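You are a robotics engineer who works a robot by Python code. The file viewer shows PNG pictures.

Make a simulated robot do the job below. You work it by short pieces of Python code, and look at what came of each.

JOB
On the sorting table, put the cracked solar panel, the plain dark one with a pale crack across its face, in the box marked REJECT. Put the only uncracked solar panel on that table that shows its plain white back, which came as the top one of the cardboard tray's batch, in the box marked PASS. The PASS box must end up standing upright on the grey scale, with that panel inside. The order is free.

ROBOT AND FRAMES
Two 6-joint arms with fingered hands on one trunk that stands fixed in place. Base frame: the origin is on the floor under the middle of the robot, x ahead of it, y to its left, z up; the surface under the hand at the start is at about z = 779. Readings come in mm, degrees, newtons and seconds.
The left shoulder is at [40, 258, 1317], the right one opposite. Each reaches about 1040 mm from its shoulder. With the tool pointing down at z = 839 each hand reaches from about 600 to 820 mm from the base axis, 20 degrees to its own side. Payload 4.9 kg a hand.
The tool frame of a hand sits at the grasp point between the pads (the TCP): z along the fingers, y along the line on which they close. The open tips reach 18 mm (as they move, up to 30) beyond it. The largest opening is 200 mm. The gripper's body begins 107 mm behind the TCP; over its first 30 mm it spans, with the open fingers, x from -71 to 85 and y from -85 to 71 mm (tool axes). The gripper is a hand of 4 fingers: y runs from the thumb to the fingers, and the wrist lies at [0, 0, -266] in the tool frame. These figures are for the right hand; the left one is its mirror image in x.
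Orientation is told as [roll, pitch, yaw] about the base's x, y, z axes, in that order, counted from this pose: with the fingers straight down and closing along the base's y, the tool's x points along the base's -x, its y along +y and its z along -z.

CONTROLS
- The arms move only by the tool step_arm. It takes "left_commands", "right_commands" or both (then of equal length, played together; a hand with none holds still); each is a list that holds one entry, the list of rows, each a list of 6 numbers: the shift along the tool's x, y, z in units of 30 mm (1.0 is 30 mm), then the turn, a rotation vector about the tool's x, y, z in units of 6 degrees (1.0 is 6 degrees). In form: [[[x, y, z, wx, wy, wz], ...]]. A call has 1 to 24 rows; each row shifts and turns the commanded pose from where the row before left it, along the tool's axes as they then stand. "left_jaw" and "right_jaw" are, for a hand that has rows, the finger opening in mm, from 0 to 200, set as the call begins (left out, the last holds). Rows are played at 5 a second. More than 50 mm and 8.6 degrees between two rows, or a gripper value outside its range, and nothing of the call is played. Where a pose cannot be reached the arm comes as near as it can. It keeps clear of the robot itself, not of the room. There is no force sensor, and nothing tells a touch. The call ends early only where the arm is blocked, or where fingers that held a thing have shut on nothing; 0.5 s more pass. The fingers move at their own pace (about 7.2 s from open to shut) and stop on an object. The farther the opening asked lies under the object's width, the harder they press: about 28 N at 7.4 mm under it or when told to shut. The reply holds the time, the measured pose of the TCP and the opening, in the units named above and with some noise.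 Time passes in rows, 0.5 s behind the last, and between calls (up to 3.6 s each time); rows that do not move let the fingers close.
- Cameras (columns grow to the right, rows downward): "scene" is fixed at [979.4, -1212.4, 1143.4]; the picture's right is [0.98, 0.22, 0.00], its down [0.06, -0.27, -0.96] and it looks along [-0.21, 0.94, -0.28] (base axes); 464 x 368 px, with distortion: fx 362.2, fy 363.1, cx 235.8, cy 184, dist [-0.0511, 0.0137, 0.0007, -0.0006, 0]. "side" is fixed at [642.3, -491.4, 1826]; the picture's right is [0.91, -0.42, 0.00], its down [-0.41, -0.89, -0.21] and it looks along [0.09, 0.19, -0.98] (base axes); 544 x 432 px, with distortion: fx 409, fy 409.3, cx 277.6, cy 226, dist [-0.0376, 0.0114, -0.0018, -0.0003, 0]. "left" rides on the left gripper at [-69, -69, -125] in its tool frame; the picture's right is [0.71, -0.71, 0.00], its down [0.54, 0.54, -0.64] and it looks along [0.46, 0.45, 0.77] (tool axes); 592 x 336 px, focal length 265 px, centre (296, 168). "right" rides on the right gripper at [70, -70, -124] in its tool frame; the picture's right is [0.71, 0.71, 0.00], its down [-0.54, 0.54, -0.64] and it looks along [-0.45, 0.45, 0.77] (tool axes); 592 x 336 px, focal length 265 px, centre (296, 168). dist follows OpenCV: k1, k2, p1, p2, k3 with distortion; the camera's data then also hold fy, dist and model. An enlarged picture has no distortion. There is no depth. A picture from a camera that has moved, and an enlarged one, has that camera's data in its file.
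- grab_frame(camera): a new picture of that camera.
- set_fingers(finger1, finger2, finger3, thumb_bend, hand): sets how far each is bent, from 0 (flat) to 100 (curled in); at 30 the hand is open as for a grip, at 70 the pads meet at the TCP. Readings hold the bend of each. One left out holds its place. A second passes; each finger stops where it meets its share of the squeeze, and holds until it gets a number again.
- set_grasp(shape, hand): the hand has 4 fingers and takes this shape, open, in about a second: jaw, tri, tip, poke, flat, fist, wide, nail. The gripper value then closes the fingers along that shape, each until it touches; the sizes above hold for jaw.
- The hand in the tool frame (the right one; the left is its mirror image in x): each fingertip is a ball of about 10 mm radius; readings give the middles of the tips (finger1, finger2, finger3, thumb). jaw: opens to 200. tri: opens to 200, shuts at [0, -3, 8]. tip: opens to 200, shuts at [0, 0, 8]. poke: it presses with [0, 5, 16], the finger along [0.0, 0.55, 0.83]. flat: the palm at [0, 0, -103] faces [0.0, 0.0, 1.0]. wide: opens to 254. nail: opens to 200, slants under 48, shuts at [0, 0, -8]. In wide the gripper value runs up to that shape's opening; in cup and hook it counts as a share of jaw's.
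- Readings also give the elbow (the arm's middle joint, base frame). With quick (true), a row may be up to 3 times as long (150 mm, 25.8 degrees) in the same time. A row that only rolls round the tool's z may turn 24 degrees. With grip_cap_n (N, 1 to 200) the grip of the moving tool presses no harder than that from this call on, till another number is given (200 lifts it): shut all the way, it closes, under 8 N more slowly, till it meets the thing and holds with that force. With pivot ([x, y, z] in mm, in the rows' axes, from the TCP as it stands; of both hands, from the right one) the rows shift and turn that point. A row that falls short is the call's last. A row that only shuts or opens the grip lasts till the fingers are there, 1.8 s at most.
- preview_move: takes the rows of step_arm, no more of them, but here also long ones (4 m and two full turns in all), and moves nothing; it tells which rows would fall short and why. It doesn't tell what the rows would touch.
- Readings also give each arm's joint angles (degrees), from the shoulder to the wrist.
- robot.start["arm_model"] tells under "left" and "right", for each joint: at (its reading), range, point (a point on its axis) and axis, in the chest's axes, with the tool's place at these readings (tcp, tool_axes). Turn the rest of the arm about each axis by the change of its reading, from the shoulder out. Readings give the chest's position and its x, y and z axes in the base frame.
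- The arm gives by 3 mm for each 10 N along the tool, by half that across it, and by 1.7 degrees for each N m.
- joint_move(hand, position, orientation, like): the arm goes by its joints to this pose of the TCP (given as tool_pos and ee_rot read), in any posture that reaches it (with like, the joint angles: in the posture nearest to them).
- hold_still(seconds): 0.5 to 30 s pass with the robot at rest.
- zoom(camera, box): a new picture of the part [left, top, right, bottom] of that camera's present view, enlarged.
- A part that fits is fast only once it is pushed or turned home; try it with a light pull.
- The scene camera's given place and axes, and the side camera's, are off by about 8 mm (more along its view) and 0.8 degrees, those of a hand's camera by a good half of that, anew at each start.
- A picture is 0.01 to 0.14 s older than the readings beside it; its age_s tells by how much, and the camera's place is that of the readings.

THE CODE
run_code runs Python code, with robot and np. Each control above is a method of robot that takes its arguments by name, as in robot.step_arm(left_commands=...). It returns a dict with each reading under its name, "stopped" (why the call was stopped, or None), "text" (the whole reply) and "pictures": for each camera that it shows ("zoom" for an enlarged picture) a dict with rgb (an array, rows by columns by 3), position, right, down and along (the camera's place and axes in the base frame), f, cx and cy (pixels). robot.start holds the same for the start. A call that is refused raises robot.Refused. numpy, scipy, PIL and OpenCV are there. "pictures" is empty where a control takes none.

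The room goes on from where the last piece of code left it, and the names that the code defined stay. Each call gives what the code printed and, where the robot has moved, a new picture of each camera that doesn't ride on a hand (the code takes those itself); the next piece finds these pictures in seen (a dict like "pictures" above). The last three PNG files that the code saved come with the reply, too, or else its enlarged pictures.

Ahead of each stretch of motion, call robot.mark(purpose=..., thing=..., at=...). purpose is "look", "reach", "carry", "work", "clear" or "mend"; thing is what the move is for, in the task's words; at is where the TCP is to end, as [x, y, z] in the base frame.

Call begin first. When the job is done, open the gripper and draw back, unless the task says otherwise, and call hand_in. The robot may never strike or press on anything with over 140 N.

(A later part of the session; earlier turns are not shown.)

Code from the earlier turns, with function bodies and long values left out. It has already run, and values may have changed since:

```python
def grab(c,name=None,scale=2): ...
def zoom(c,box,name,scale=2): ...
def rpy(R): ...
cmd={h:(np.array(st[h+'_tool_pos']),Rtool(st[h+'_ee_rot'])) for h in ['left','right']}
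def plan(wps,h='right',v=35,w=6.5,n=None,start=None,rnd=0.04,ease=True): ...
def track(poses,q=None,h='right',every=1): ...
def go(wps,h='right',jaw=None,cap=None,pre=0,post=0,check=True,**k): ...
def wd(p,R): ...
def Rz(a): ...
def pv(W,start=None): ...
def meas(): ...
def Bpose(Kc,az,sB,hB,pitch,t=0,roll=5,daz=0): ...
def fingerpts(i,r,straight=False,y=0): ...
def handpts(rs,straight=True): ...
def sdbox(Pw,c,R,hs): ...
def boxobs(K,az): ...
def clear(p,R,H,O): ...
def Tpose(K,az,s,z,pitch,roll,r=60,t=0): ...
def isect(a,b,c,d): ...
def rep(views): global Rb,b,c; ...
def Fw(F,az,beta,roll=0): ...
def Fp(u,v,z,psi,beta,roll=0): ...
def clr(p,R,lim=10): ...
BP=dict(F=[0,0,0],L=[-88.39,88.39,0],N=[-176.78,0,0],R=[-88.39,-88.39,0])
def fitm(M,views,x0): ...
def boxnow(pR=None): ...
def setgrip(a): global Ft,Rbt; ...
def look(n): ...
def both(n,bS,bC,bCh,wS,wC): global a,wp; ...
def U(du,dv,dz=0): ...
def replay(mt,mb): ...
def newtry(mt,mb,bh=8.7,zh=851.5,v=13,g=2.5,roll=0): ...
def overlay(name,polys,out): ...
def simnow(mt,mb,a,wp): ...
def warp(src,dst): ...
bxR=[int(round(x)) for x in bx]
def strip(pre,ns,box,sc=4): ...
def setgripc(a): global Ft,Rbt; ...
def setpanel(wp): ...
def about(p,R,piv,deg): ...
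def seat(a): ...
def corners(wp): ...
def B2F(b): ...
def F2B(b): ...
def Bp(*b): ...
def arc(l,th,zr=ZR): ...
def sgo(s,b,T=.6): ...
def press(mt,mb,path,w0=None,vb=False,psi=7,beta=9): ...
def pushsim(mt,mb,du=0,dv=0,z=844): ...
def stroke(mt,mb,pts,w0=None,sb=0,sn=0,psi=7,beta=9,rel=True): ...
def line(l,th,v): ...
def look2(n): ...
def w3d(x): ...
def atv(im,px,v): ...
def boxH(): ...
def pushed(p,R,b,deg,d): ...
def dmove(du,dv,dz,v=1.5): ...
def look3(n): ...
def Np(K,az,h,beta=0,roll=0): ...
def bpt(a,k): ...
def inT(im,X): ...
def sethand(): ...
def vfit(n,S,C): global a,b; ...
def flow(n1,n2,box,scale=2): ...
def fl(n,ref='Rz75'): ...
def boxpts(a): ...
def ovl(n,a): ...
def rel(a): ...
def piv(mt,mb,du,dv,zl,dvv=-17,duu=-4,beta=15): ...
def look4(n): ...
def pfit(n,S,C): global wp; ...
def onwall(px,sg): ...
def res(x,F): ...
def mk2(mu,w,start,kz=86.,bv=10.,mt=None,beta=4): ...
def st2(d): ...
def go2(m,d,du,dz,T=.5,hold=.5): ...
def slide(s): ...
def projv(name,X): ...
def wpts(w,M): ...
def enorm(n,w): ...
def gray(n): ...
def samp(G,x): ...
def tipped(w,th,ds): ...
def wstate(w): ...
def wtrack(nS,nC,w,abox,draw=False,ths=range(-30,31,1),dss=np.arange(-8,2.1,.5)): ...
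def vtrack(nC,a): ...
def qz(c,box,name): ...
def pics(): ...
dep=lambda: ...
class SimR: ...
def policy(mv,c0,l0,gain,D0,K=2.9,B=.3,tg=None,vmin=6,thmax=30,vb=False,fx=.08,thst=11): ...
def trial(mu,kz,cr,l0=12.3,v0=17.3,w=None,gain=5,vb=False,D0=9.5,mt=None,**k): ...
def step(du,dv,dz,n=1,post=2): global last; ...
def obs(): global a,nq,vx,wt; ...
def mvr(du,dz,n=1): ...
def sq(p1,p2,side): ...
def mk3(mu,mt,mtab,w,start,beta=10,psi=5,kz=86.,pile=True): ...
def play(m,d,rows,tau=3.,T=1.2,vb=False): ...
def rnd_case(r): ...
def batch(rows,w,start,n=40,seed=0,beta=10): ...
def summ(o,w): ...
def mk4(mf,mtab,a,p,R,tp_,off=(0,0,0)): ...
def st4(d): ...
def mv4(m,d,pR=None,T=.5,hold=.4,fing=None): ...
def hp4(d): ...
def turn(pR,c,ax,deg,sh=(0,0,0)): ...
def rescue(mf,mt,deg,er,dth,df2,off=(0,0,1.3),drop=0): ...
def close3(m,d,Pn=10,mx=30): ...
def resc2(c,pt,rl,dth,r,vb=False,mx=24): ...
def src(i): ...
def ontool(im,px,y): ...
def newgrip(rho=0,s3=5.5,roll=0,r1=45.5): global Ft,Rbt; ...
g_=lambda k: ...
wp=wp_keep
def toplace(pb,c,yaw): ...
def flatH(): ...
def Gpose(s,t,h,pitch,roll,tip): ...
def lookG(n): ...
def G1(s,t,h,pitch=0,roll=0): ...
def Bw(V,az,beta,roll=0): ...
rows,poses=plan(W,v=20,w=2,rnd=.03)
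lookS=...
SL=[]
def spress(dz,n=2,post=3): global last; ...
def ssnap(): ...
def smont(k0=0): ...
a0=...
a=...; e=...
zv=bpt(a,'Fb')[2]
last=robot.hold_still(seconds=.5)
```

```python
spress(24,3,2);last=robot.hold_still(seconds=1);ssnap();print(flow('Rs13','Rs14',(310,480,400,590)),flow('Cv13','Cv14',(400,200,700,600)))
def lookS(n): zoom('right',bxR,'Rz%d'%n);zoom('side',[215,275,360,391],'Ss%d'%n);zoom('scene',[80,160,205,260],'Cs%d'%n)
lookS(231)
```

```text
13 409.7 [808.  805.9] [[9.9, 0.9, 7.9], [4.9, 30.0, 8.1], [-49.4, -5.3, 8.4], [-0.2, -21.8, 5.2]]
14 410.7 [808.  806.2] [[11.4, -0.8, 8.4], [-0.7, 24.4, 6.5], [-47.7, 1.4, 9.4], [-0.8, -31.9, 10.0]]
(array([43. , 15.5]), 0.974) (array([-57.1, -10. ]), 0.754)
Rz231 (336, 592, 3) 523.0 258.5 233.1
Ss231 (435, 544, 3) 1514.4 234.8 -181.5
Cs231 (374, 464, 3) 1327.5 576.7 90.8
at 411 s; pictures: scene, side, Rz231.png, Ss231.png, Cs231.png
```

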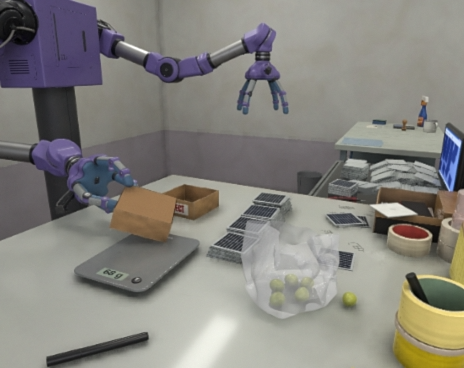

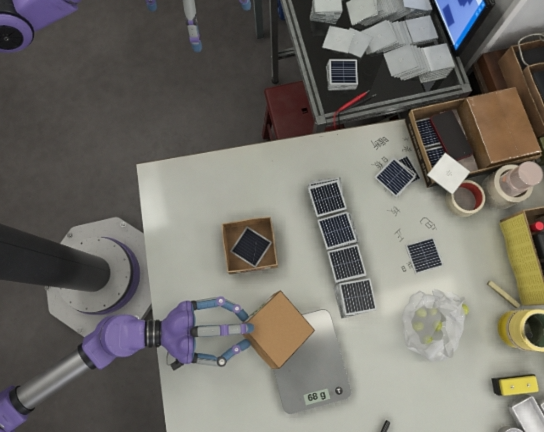

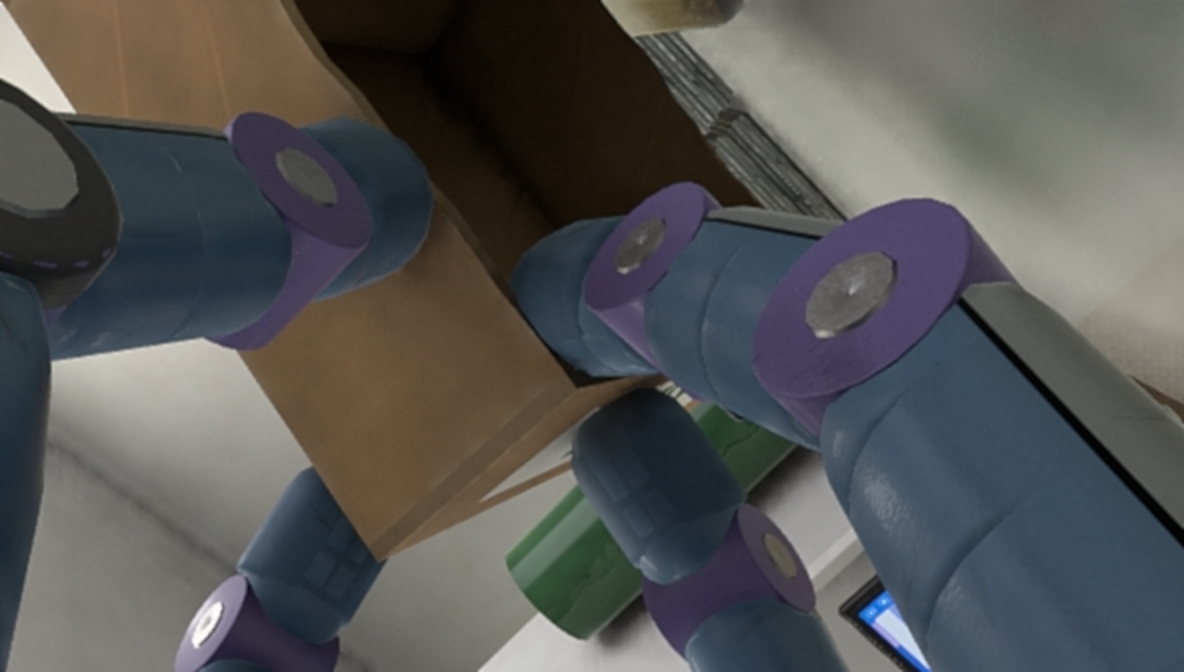

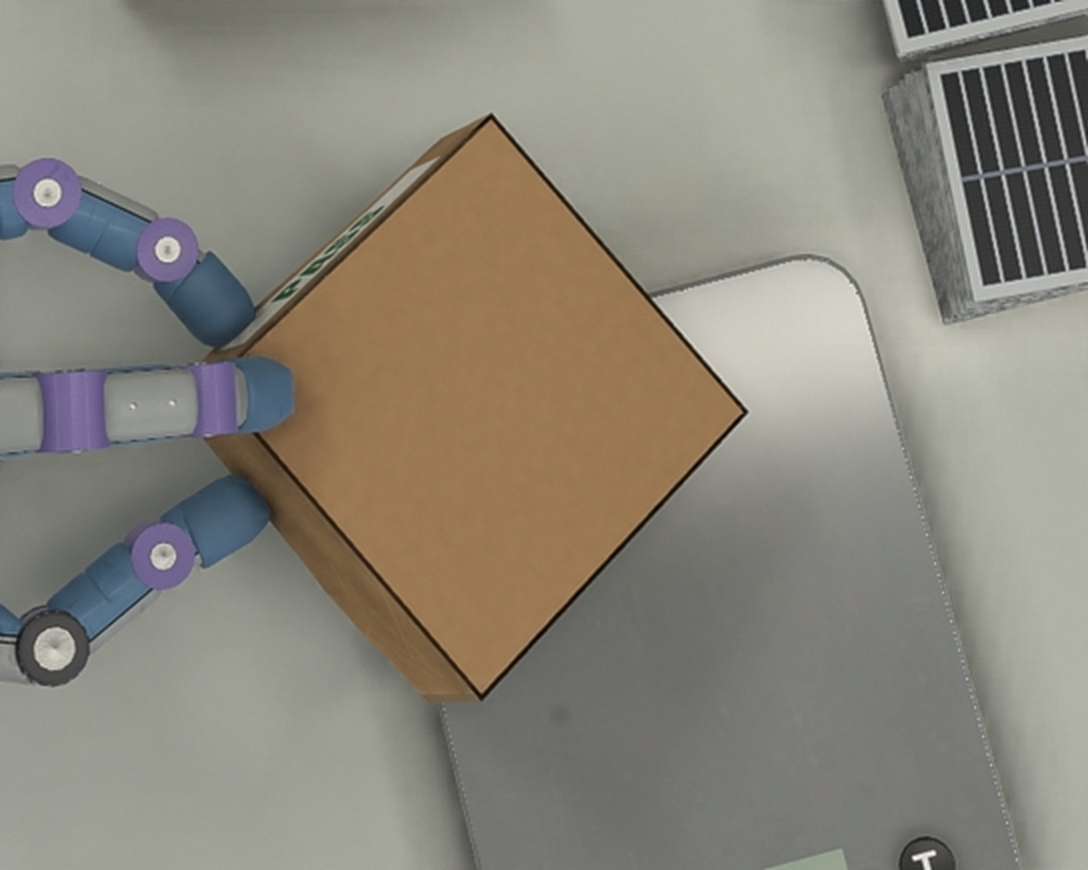

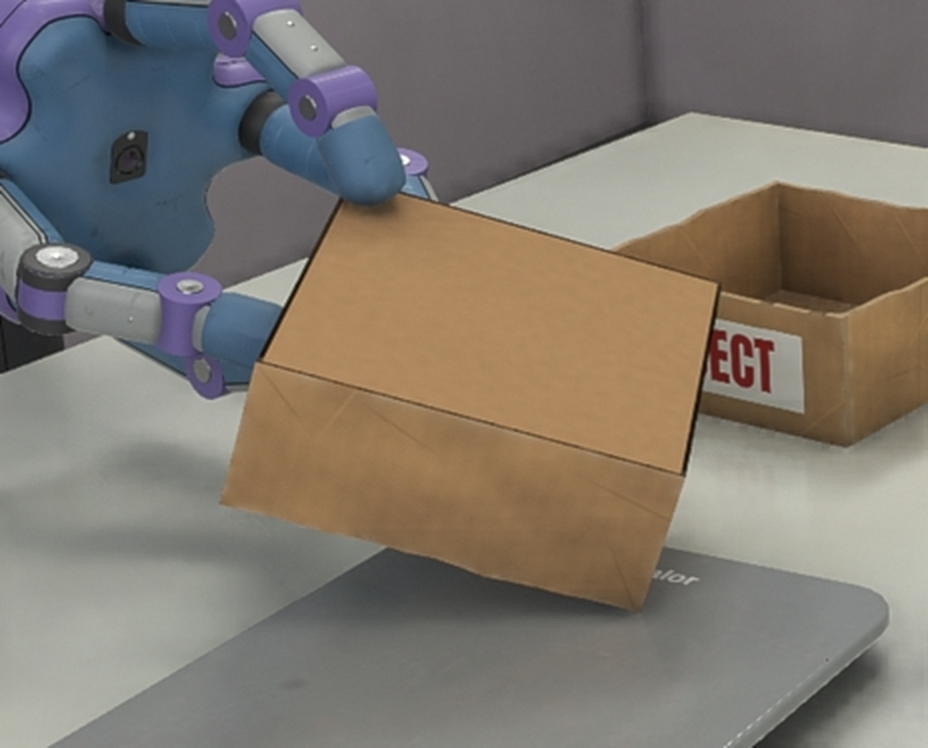

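```python
import inspect, time
a1,e=fitm(BP,{'Ss231':{'F':(748,412),'L':(492,114),'R':(481,701),'Rb':(428,699)},'Cs231':{'F':(686,476),'L':(720,284),'R':(259,361),'Fb':(641,612),'Rb':(220,504)}},a)
print(a1,e);seat(a1);rel(a1);print(bpt(a1,'Fb'))
grab('side','g1');grab('scene','g2');grab('right','g3')
```

```text
[-391.4 -287.8  842.7  -17.    19.1   -8.1] 2.6
[array([ 16. ,   0.2, -51.3]), array([ 10.7,  23.6, -36.9]), array([12.8, -4.1,  7.6]), array([ 20. , -31.8, -42.3])] side gaps [np.float64(-0.8696512774344658), np.float64(-1.649100480542085)]
N,Nb in tool [array([-40.6,   6. ,  -3.5]), array([ 9. ,  0.8, -7.4])] yaw,-rho,roll [-6.   3.8 -6.3]
[ 680.5 -549.1  795.9]
at 411 s; pictures: g1.png, g2.png, g3.png
```

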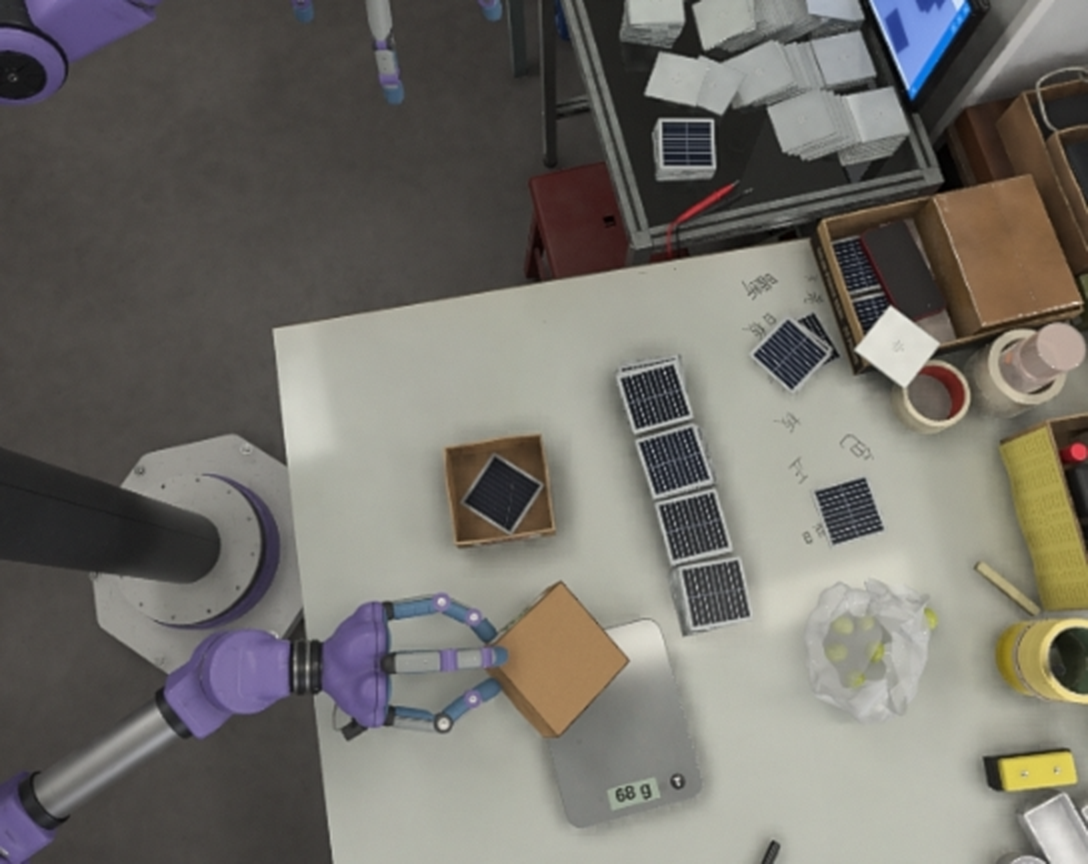

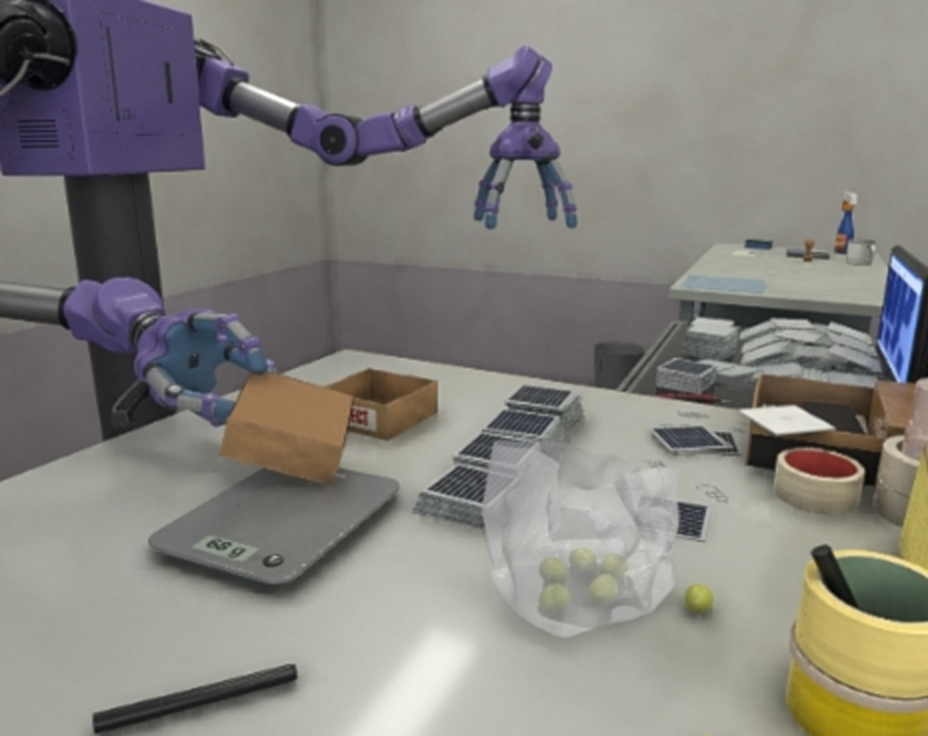

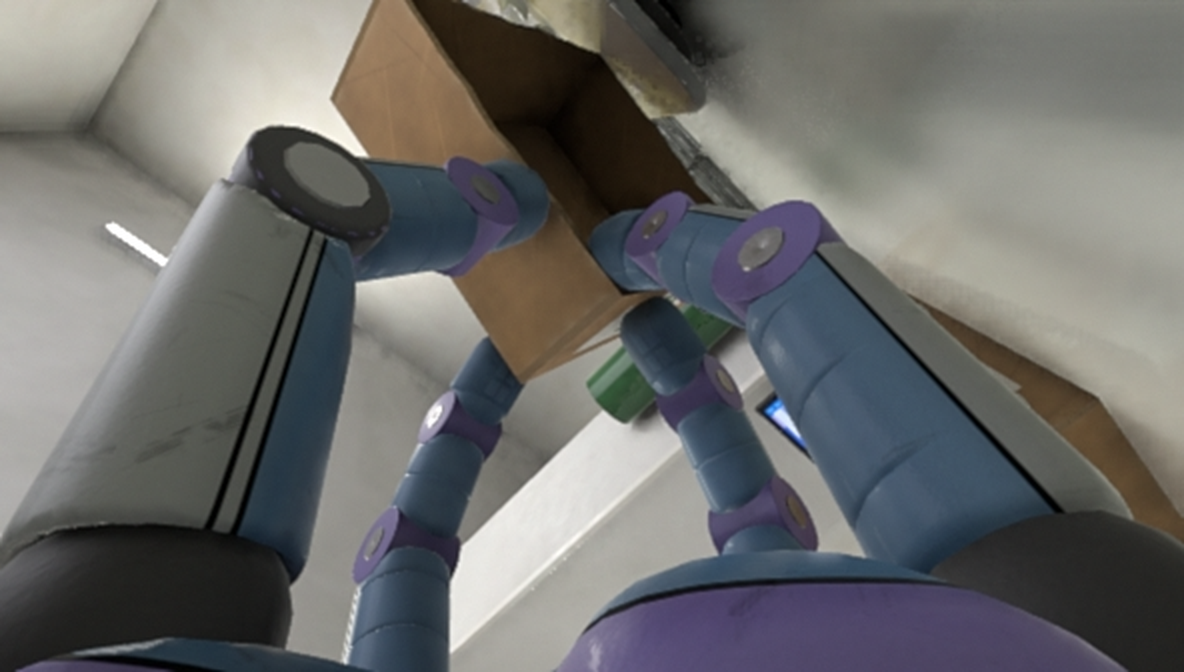

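```python
a=a1;setgripc(a);print('meas-cmd',meas()[0]-cmd['right'][0])
p,R=cmd['right'];W=[(p+[14,0,48],R)]
robot.mark(purpose='carry',thing='PASS box (to reach the white-backed panel)',at=[float(x) for x in W[-1][0]])
go(W,v=16,post=3)
lookS(232)
```

```text
Ft [-27.5 -12.9 174.3]
meas-cmd [ 1.7 -0.9 -1.9]
t 412.7 stop None pos [557.1, -472.5, 908.6] rot [0.0, -74.4, -22.3] gap 10.3 bend [69.0, 61.0, 54.0, 64.0]
  q [-26.1, 33.4, 0.0, 118.1, -26.0, -45.5, -4.8] tips [[11.1, 2.2, 8.0], [2.0, 31.7, 8.2], [-49.3, -3.3, 7.6], [-0.7, -20.5, 5.0]]
  cmd [ 554.6 -472.6  910.5] [  0.5 -74.6 -22.7]
   ["right joints allow a turn about the tool's z of: [170.0, -160.0]"]
Rz232 (336, 592, 3) 523.0 258.5 233.1
Ss232 (435, 544, 3) 1514.4 234.8 -181.5
Cs232 (374, 464, 3) 1327.5 576.7 90.8
at 413 s; pictures: scene, side, Rz232.png, Ss232.png, Cs232.png
```

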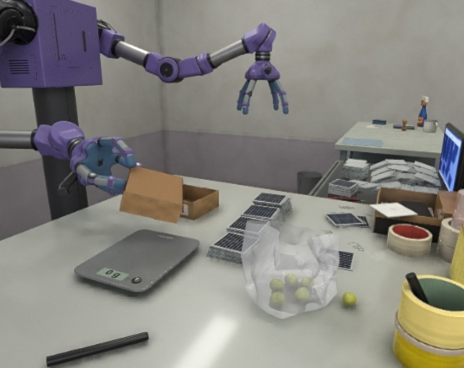

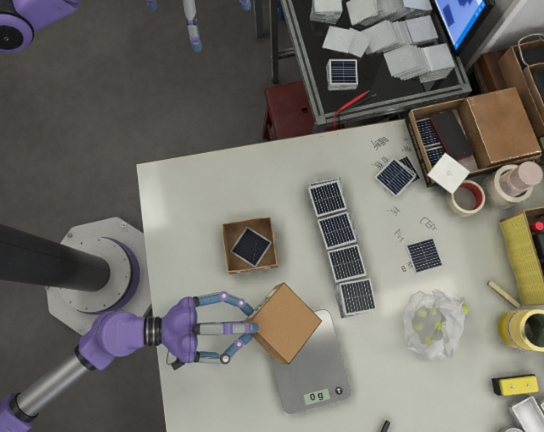

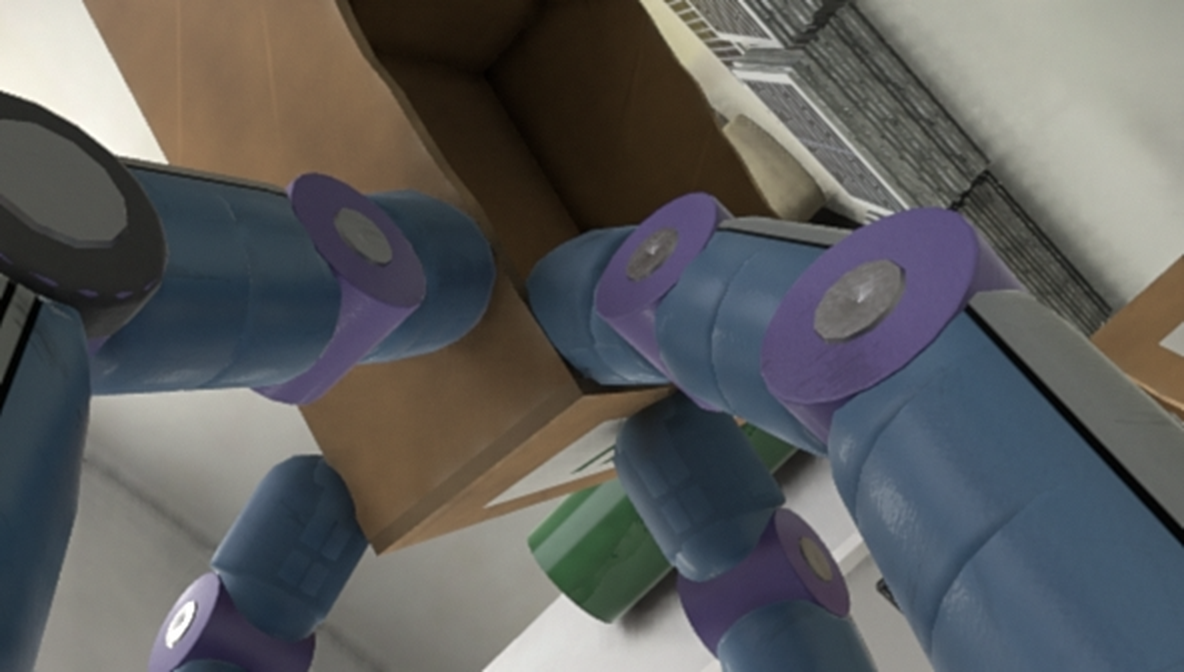

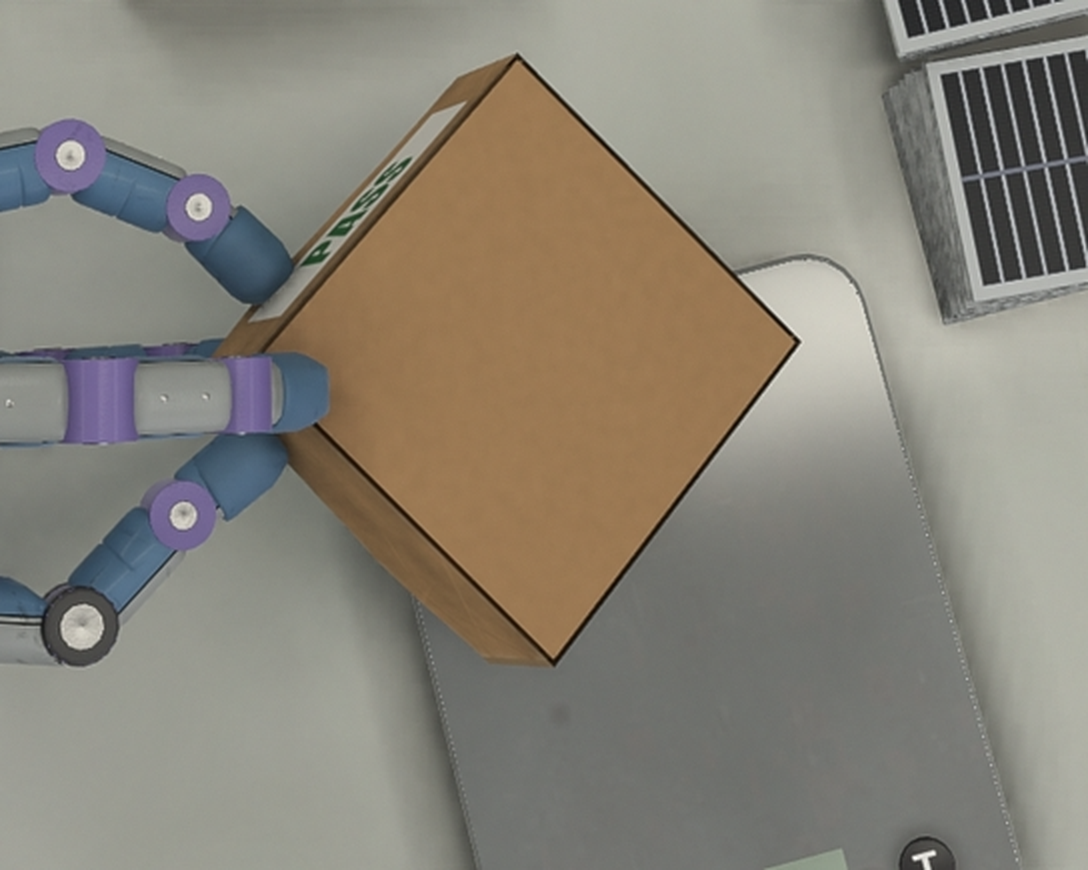

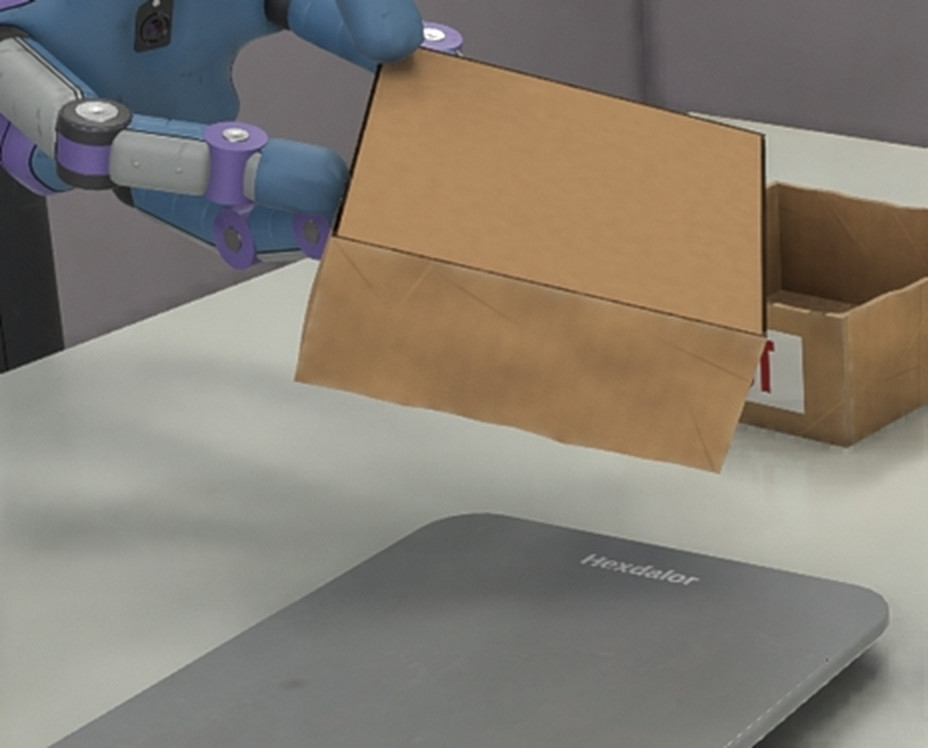

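```python
a1,e=fitm(BP,{'Ss232':{'F':(799,341),'L':(518,54),'R':(554,665),'Rb':(487,659),'Lb':(458,79)},'Cs232':{'F':(768,338),'L':(765,134),'R':(332,235),'Fb':(720,473),'Rb':(295,381)}},a)
print(a1,e);seat(a1);rel(a1);print(bpt(a1,'Fb'))
for i in range(3):
    r=robot.hold_still(seconds=.5);last=r;print(r['time'],r['right_fingertips'],r['right_tool_pos'])
lookS(233)
```

```text
[-373.6 -269.2  882.2  -11.7   22.1   -3.9] 2.8
[array([ 14.7,   0.1, -51.3]), array([ 13.4,  29. , -40.4]), array([ 7.6, -9.2,  8.2]), array([ 10.8, -23.3, -41.3])] side gaps [np.float64(1.0098989618260852), np.float64(-1.1537253276077237)]
N,Nb in tool [array([-41.4,   5.5,  -0.8]), array([ 8.2,  2.4, -6.5])] yaw,-rho,roll [-0.9  6.5 -3.6]
[ 700.7 -531.8  836. ]
413.2 [[11.1, 2.2, 8.0], [2.0, 31.7, 8.2], [-49.3, -3.3, 7.6], [-0.7, -20.5, 5.0]] [557.1, -472.5, 908.5]
413.7 [[11.1, 2.2, 8.0], [2.0, 31.7, 8.2], [-49.3, -3.3, 7.6], [-0.7, -20.5, 5.0]] [557.1, -472.5, 908.5]
414.2 [[11.1, 2.2, 8.0], [2.0, 31.7, 8.2], [-49.3, -3.3, 7.6], [-0.7, -20.5, 5.0]] [557.1, -472.5, 908.6]
Rz233 (336, 592, 3) 523.0 258.5 233.1
Ss233 (435, 544, 3) 1514.4 234.8 -181.5
Cs233 (374, 464, 3) 1327.5 576.7 90.8
at 414 s; pictures: scene, side, Rz233.png, Ss233.png, Cs233.png
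```

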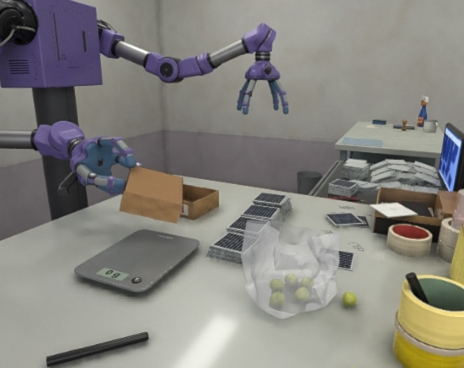

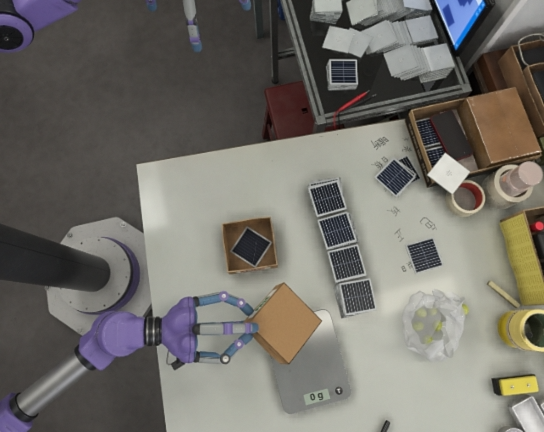

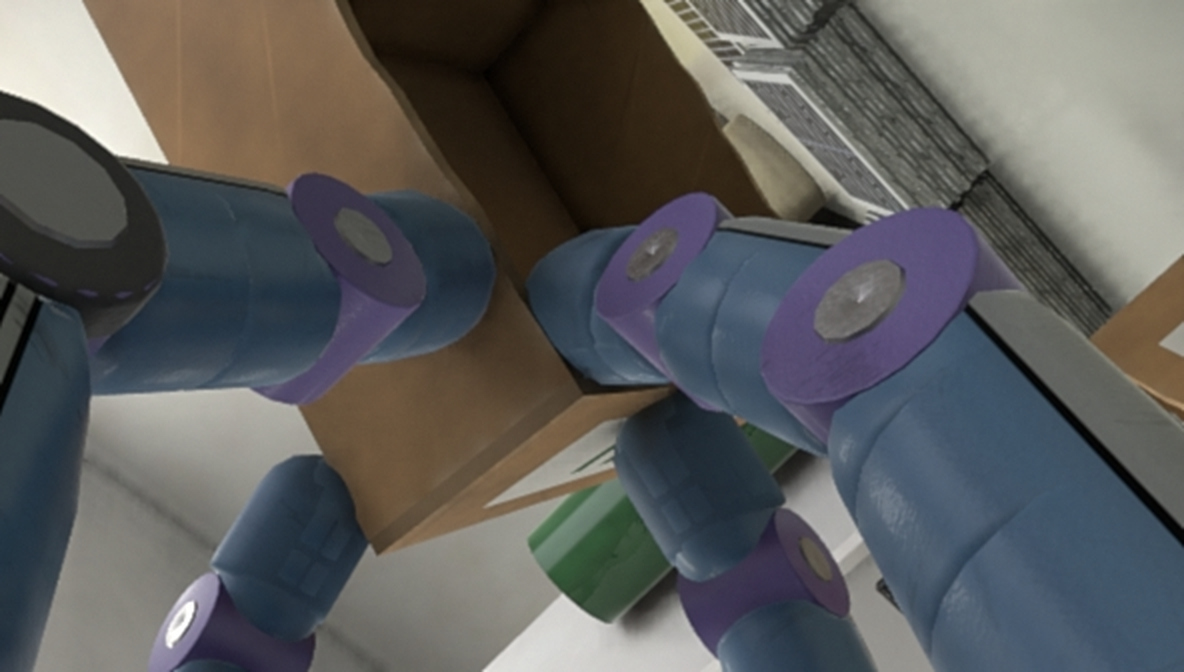

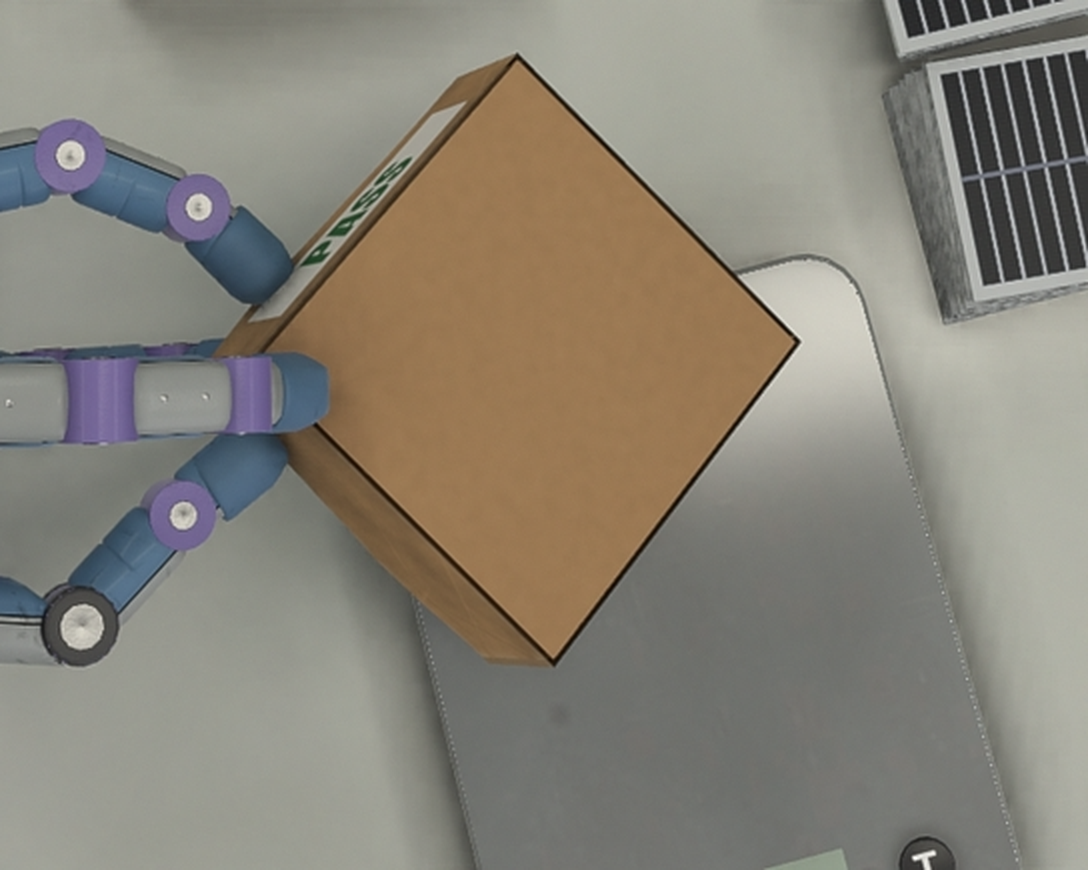

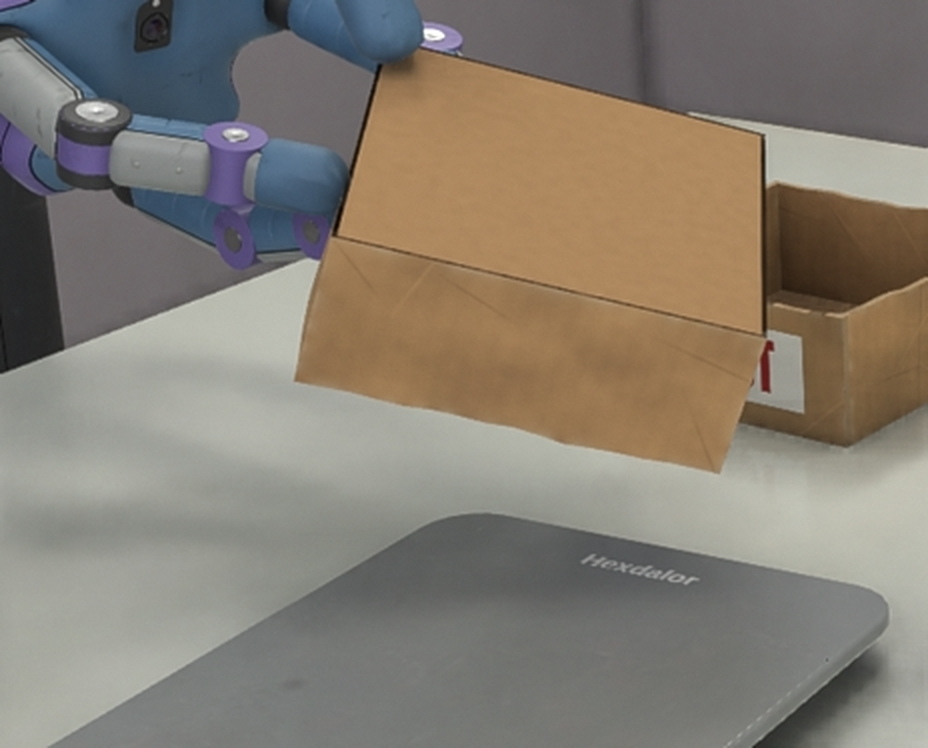

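```python
a=a1;setgripc(a);print('meas-cmd',meas()[0]-cmd['right'][0]);print(np.round(SL,1))
for beta in (21,23,25,27,29):
    for u in (-11,-8):
        p,R=Bp(u,17,844,4,beta,0);print(beta,u,p,rpy(R),'pitch',np.degrees(np.arcsin(-R[2,2])).round(1),round(wd(p,R),1),clr(p,R,15))
```

```text
Ft [-19.6   3.4 177.6]
meas-cmd [ 2.5  0.1 -1.9]
[[790.  790.1]
 [783.  781.6]
 [783.  781.6]
 [776.  775.6]
 [776.  775.6]
 [776.  774.4]
 [776.  774.8]
 [776.  774.7]
 [810.  807.6]
 [810.  807.5]
 [797.5 793.7]
 [784.  783.2]
 [784.  782.4]
 [808.  805.9]
 [808.  806.2]]
21 -11 [ 973.8 -311.5  915.2] [ 14.9 -75.3 -22.4] pitch 14.2 757.3 {'tray/box': 11.8, 'panel/box': 1.7}
21 -8 [ 976.7 -312.1  915.2] [ 14.9 -75.3 -22.4] pitch 14.2 759.9 {'tray/box': 9.0, 'panel/box': 1.7}
23 -11 [ 976.4 -311.9  920.7] [ 13.1 -73.3 -20.7] pitch 16.2 755.5 {'tray/box': 11.8, 'panel/box': 1.7}
23 -8 [ 979.3 -312.5  920.7] [ 13.1 -73.3 -20.7] pitch 16.2 758.1 {'tray/box': 9.0, 'panel/box': 1.7}
25 -11 [ 979.1 -312.2  926.1] [ 11.7 -71.4 -19.3] pitch 18.2 754.5 {'tray/box': 11.8, 'panel/box': 1.7}
25 -8 [ 982.  -312.8  926.1] [ 11.7 -71.4 -19.3] pitch 18.2 757.2 {'tray/box': 9.0, 'panel/box': 1.7}
27 -11 [ 982.  -312.6  931.5] [ 10.6 -69.4 -18.2] pitch 20.2 754.4 {'tray/box': 11.7, 'panel/box': 1.7}
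27 -8 [ 985.  -313.2  931.5] [ 10.6 -69.4 -18.2] pitch 20.2 757.1 {'tray/box': 9.0, 'panel/box': 1.7}
29 -11 [ 985.1 -313.   936.7] [  9.6 -67.4 -17.3] pitch 22.2 755.1 {'tray/box': 11.7, 'panel/box': 1.7}
29 -8 [ 988.1 -313.6  936.7] [  9.6 -67.4 -17.3] pitch 22.2 757.9 {'tray/box': 9.0, 'panel/box': 1.7}
at 414 s; pictures: none, as the robot has not moved
```

```python
t0=time.time()
for Dp in (10,13,16,20,24):
    for k in (.2,.35):
        rows=[(-k*Dp,0,-Dp/2)]*2+[(-4,0,1.5),(-2,0,Dp/2),(0,0,Dp/2+4)]
        print(Dp,k,summ(batch(rows,wp,(-10.5,17),n=24,beta=24),wp))
print(time.time()-t0)
```

```text
10 0.2 fell 0/24 gain [-0.  0.  0.  0.] minv 10 yaw -9 tilt [0. 0. 0.] []
10 0.35 fell 0/24 gain [-0.  0.  0.  0.] minv 10 yaw -9 tilt [0. 0. 3.] []
13 0.2 fell 0/24 gain [-0.  0.  1.  2.] minv 8 yaw -9 tilt [ 0.  2. 20.] []
13 0.35 fell 0/24 gain [-0.  0.  2.  2.] minv 9 yaw -9 tilt [ 0.  8. 14.] []
16 0.2 fell 0/24 gain [ 0.  2.  6. 20.] minv 4 yaw -12 tilt [ 0. 24. 34.] []
16 0.35 fell 0/24 gain [-0.  2.  3.  5.] minv 7 yaw -9 tilt [ 5. 12. 21.] []
20 0.2 fell 9/24 gain [ 1.  4. 10. 14.] minv -3 yaw -17 tilt [13. 40. 49.] [(-44, 0, 784), (-56, 10, 785), (-40, -5, 784), (-49, 4, 785)]
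20 0.35 fell 0/24 gain [0. 2. 4. 7.] minv 7 yaw -11 tilt [ 9. 17. 25.] []
24 0.2 fell 15/24 gain [ 4. 12. 20. 24.] minv 0 yaw -30 tilt [36. 50. 75.] [(-20, -4, 813), (-28, 1, 816), (-19, -3, 814), (-3, -17, 816)]
24 0.35 fell 0/24 gain [1. 3. 5. 8.] minv 6 yaw -12 tilt [ 9. 18. 26.] []
16.232848405838013
at 414 s; pictures: none, as the robot has not moved
```

```python
s_=inspect.getsource(mk3).replace('def mk3','def mk5').replace('[-.170,0,.025]','[-.163,0,.012]').replace('<joint axis="0 0 1" damping=".2"/>','<joint axis="0 0 1" damping=".04" stiffness="{kz*.029}"/>').replace('pos=".170 0 -.025"','pos=".163 0 -.012"').replace('pos=".0816 0 0"','pos=".0746 0 .013"').replace('kz*.029','kz*.0267*.78')
exec(s_)
def case5(r):
    mu=r.uniform(.2,.55);mt=mu*(1 if r.random()<.7 else r.uniform(1,1.5));return dict(mu=mu,mt=mt,kz=r.uniform(65,160),tau=r.uniform(3,8),e=r.normal(size=3)*[.8,1,.7],ed=r.normal(size=3)*[.8,.6,.8])
def run5(rows,w,start,c,beta=25,vb=False):
    m,d=mk5(c['mu'],c['mt'],.35,w,np.array(start)+c['e'],kz=c['kz'],beta=beta,psi=4);rows=np.array(rows,float);rows[0]+=c['ed']
    return play(m,d,rows,tau=c['tau'],T=.5,vb=vb)
def batch5(rows,w,start,n=30,seed=0,C=None):
    r=np.random.default_rng(seed);C=C or [case5(r) for _ in range(n)]
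    return np.array([[*run5(rows,w,start,c),c['mt'],c['mu'],c['kz']] for c in C])
def summ5(o,w):
    on=o[:,3]>839;return summ(o,w)+' v %s yaw %s'%(np.percentile(o[on,1],[10,50,90]).round(0),np.percentile(o[on,2],[10,50,90]).round(0))
import os;print(os.cpu_count())
t0=time.time()
for Dp in (11,14,17):
    for dv in (0,-1):
        for L_ in (6,12):
            rows=[(-3.5,dv,-Dp),(-L_,0,-1),(-2,0,Dp+5)]
            print(Dp,dv,L_,summ5(batch5(rows,wp,(-10,15.5,843.9)),wp))
print(time.time()-t0)
```

```text
2
11 0 6 fell 0/30 gain [0. 1. 2. 3.] minv 7 yaw -9 tilt [ 0. 13. 23.] [] v [ 9. 10. 10.] yaw [-11.  -9.  -9.]
11 0 12 fell 0/30 gain [-0.  0.  3.  4.] minv 9 yaw -9 tilt [ 0.  6. 16.] [] v [10. 10. 10.] yaw [-9. -9. -9.]
11 -1 6 fell 0/30 gain [0. 1. 3. 3.] minv 8 yaw -9 tilt [ 0. 11. 23.] [] v [ 9. 10. 10.] yaw [-10.  -9.  -9.]
11 -1 12 fell 0/30 gain [-0.  0.  3.  4.] minv 9 yaw -9 tilt [ 0.  5. 15.] [] v [10. 10. 10.] yaw [-9. -9. -9.]
14 0 6 fell 2/30 gain [-0.  3.  7. 16.] minv 5 yaw -10 tilt [ 0. 26. 40.] [(-58, 4, 785), (-59, 6, 785)] v [ 8.  9. 10.] yaw [-13. -10.  -9.]
14 0 12 fell 0/30 gain [-0.  4.  9. 38.] minv 6 yaw -10 tilt [ 0. 20. 33.] [] v [ 9. 10. 10.] yaw [-12. -10.  -9.]
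14 -1 6 fell 2/30 gain [-0.  3.  7. 14.] minv 7 yaw -10 tilt [ 0. 25. 40.] [(-65, 8, 786), (-57, 5, 785)] v [ 9.  9. 10.] yaw [-12. -10.  -9.]
14 -1 12 fell 0/30 gain [-0.  3.  8. 12.] minv 5 yaw -9 tilt [ 0. 19. 32.] [] v [ 9. 10. 10.] yaw [-12.  -9.  -9.]
17 0 6 fell 14/30 gain [-0.  0. 20. 28.] minv 7 yaw -11 tilt [ 0. 43. 74.] [(-90, 0, 786), (-43, 0, 784), (-2, -18, 817), (-61, 6, 785)] v [ 8. 10. 10.] yaw [-12.  -9.  -9.]
17 0 12 fell 5/30 gain [-0.  8. 23. 34.] minv 6 yaw -11 tilt [ 4. 36. 55.] [(-69, 7, 786), (-86, 6, 786), (-36, -19, 783), (-129, 6, 783)] v [ 7.  9. 10.] yaw [-17. -11.  -9.]
17 -1 6 fell 13/30 gain [-0.  0. 22. 24.] minv 6 yaw -10 tilt [ 0. 41. 69.] [(-124, 5, 784), (-43, 0, 784), (-2, -19, 817), (-59, 6, 785)] v [ 7. 10. 10.] yaw [-14.  -9.  -9.]
17 -1 12 fell 5/30 gain [-0.  7. 19. 31.] minv 7 yaw -11 tilt [ 3. 33. 53.] [(-70, 8, 786), (-77, 7, 786), (-36, -1, 814), (-136, 3, 783)] v [ 8.  9. 10.] yaw [-15. -10.  -9.]
16.801832914352417
at 414 s; pictures: none, as the robot has not moved
```

```python
zoom('side',[400,120,490,200],'S234');zoom('scene',[345,175,440,250],'C234')
```

```text
S234 (435, 544, 3) 2203.0 -637.5 575.3
C234 (374, 464, 3) 1713.0 -519.0 50.4
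at 414 s; pictures: S234.png, C234.png
```

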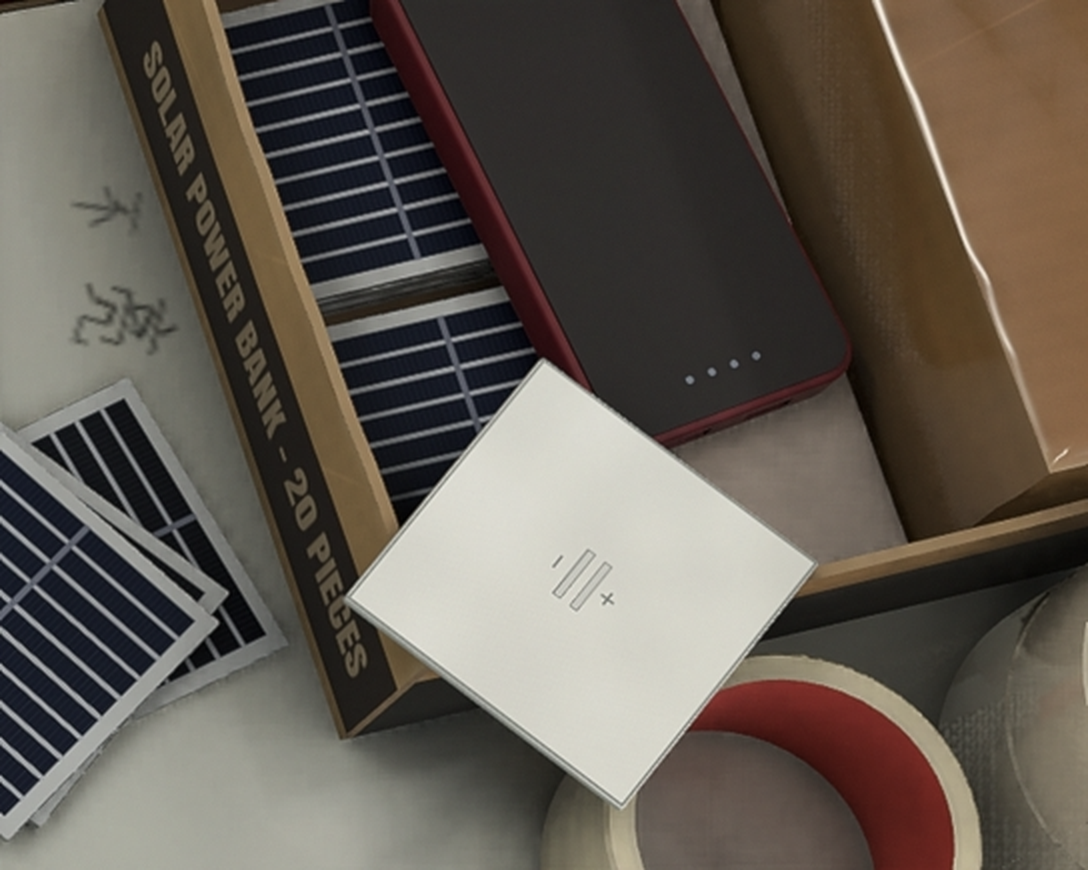

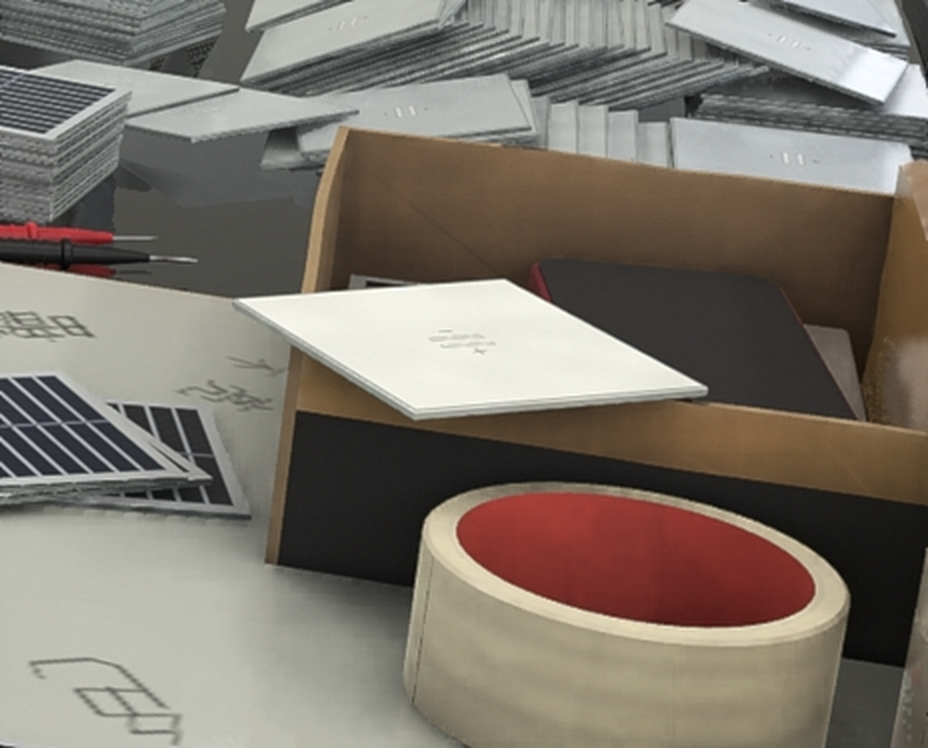

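```python
W=[Fw([850,-460,940],-16,25),Fw([1030,-350,930],-9,25),Bp(-16,16,855,4,25)]
rows,poses=plan(W,v=22,w=2)
q=track(poses,every=2)
for i,(p,R) in enumerate(poses):
    c=clr(p,R,15)
    if c: print(i,c)
print(len(rows),pv(W))
```

```text
Traceback (most recent call last):
  File "code297", line 1, in <module>
    W=[Fw([850,-460,940],-16,25),Fw([1030,-350,930],-9,25),Bp(-16,16,855,4,25)]
                                                           ~~^^^^^^^^^^^^^^^^^
  File "code109", line 9, in Bp
    def Bp(*b): return Fp(*B2F(b))
                           ~~~^^^
  File "code109", line 6, in B2F
    b=np.array(b,float);return np.array([*(b[:3]+Rot.from_euler('ZYX',b[3:],degrees=True).apply([0,0,50])),*b[3:]])
                                                 ~~~~~~~~~~~~~~^^^^^^^^^^^^^^^^^^^^^^^^^^
ValueError: Expected `angles` to be at most 2-dimensional with width equal to number of axes specified, got (2,) for shape
at 414 s; pictures: none, as the robot has not moved
```

```python
W=[Fw([850,-460,940],-16,25),Fw([1030,-350,930],-9,25),Bp(-16,16,855,4,25,0)]
rows,poses=plan(W,v=22,w=2)
q=track(poses,every=2)
for i,(p,R) in enumerate(poses):
    c=clr(p,R,15)
    if c: print(i,c)
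print(len(rows),pv(W))
```

```text
0 [ 561.5 -469.4  914.1] [  1.2 -74.4 -23. ] [-25.3  33.1   0.  118.4 -24.6 -45.6  -6.2] 0.0
2 [ 592.  -455.7  930.2] [  4.1 -73.7 -24.5] [-19.9  30.3   0.  117.7 -17.1 -45.7 -15.8] 0.0
4 [ 626.9 -439.9  948.5] [  7.3 -72.8 -25.9] [-13.5  26.8   0.  116.3  -9.  -46.9 -25.9] 0.0
6 [ 661.8 -424.1  966.3] [ 10.1 -71.9 -27.1] [ -7.   23.1   0.  114.2  -2.2 -48.7 -34.6] 0.0
8 [ 698.  -406.8  975.1] [ 11.6 -71.4 -26.9] [ -0.8  18.5   0.  110.2   1.4 -49.  -42.3] 0.0
10 [ 735.7 -387.8  973.7] [ 11.7 -71.4 -25.5] [  4.9  13.6   0.  104.4   1.8 -47.2 -49. ] 0.0
12 [ 773.5 -368.7  971.6] [ 11.7 -71.4 -24. ] [ 10.4   9.8   0.   98.    1.7 -45.  -54.2] 0.0
14 [ 811.3 -349.5  969.4] [ 11.7 -71.4 -22.5] [ 15.8   6.7   0.   90.9   1.1 -42.3 -58.4] 0.0
16 [ 849.4 -331.7  966.5] [ 11.7 -71.4 -21.1] [ 21.4   4.4   0.   82.9   0.1 -39.  -61.6] 0.0
18 [ 889.3 -322.6  958.5] [ 11.7 -71.4 -20.3] [ 27.7   3.2   0.   72.7  -2.  -34.1 -63.2] 0.0
20 [ 930.1 -317.6  948.2] [ 11.7 -71.4 -19.8] [ 35.    2.5   0.   59.8  -5.6 -27.7 -63.6] 0.0
22 [ 965.8 -313.2  939.2] [ 11.7 -71.4 -19.4] [ 43.1   2.    0.   45.2 -11.5 -20.1 -61.9] 0.0
23 [ 974.  -312.2  937.1] [ 11.7 -71.4 -19.3] [ 45.4   1.9   0.   40.9 -14.  -18.  -60.6] 0.0
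23 {'panel/box': 12.8}
24 every row is in reach
at 414 s; pictures: scene, side
```

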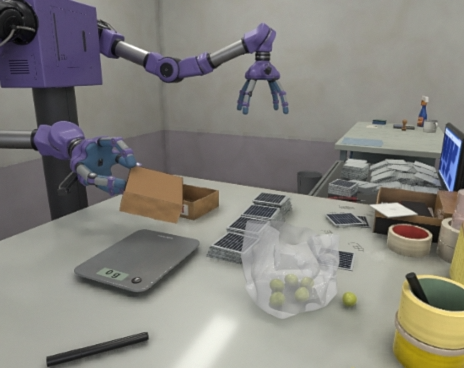

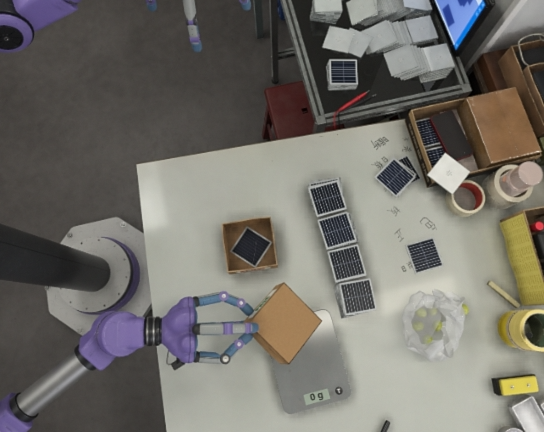

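```python
robot.mark(purpose='reach',thing='white-backed panel (with the PASS box corner)',at=[float(x) for x in W[-1][0]])
go(W,v=22,w=2)
look4(235);print(F2B(boxnow()),F2B(boxnow(cmd['right'])))
```

```text
t 419.5 stop None pos [975.3, -311.7, 936.9] rot [10.8, -71.2, -18.4] gap 10.3 bend [69.0, 61.0, 54.0, 64.0]
  q [45.7, 1.9, 0.0, 40.4, -14.6, -17.8, -60.4] tips [[11.1, 2.2, 8.0], [2.0, 31.7, 8.2], [-48.6, -1.6, 8.2], [-0.7, -20.5, 5.0]]
  cmd [ 974.  -312.2  937.1] [ 11.7 -71.4 -19.3]
   ["right joints allow a turn about the tool's z of: [230.0, -110.0]"]
Rz235 (336, 592, 3) 523.0 258.5 233.1
S235 (435, 544, 3) 1824.3 -377.2 432.8
C235 (374, 464, 3) 1724.9 -426.6 23.0
[-15.1  16.5 854.2   3.9  25.2  -0.3] [-16.  16. 855.   4.  25.   0.]
at 419 s; pictures: scene, side, Rz235.png, S235.png, C235.png
```

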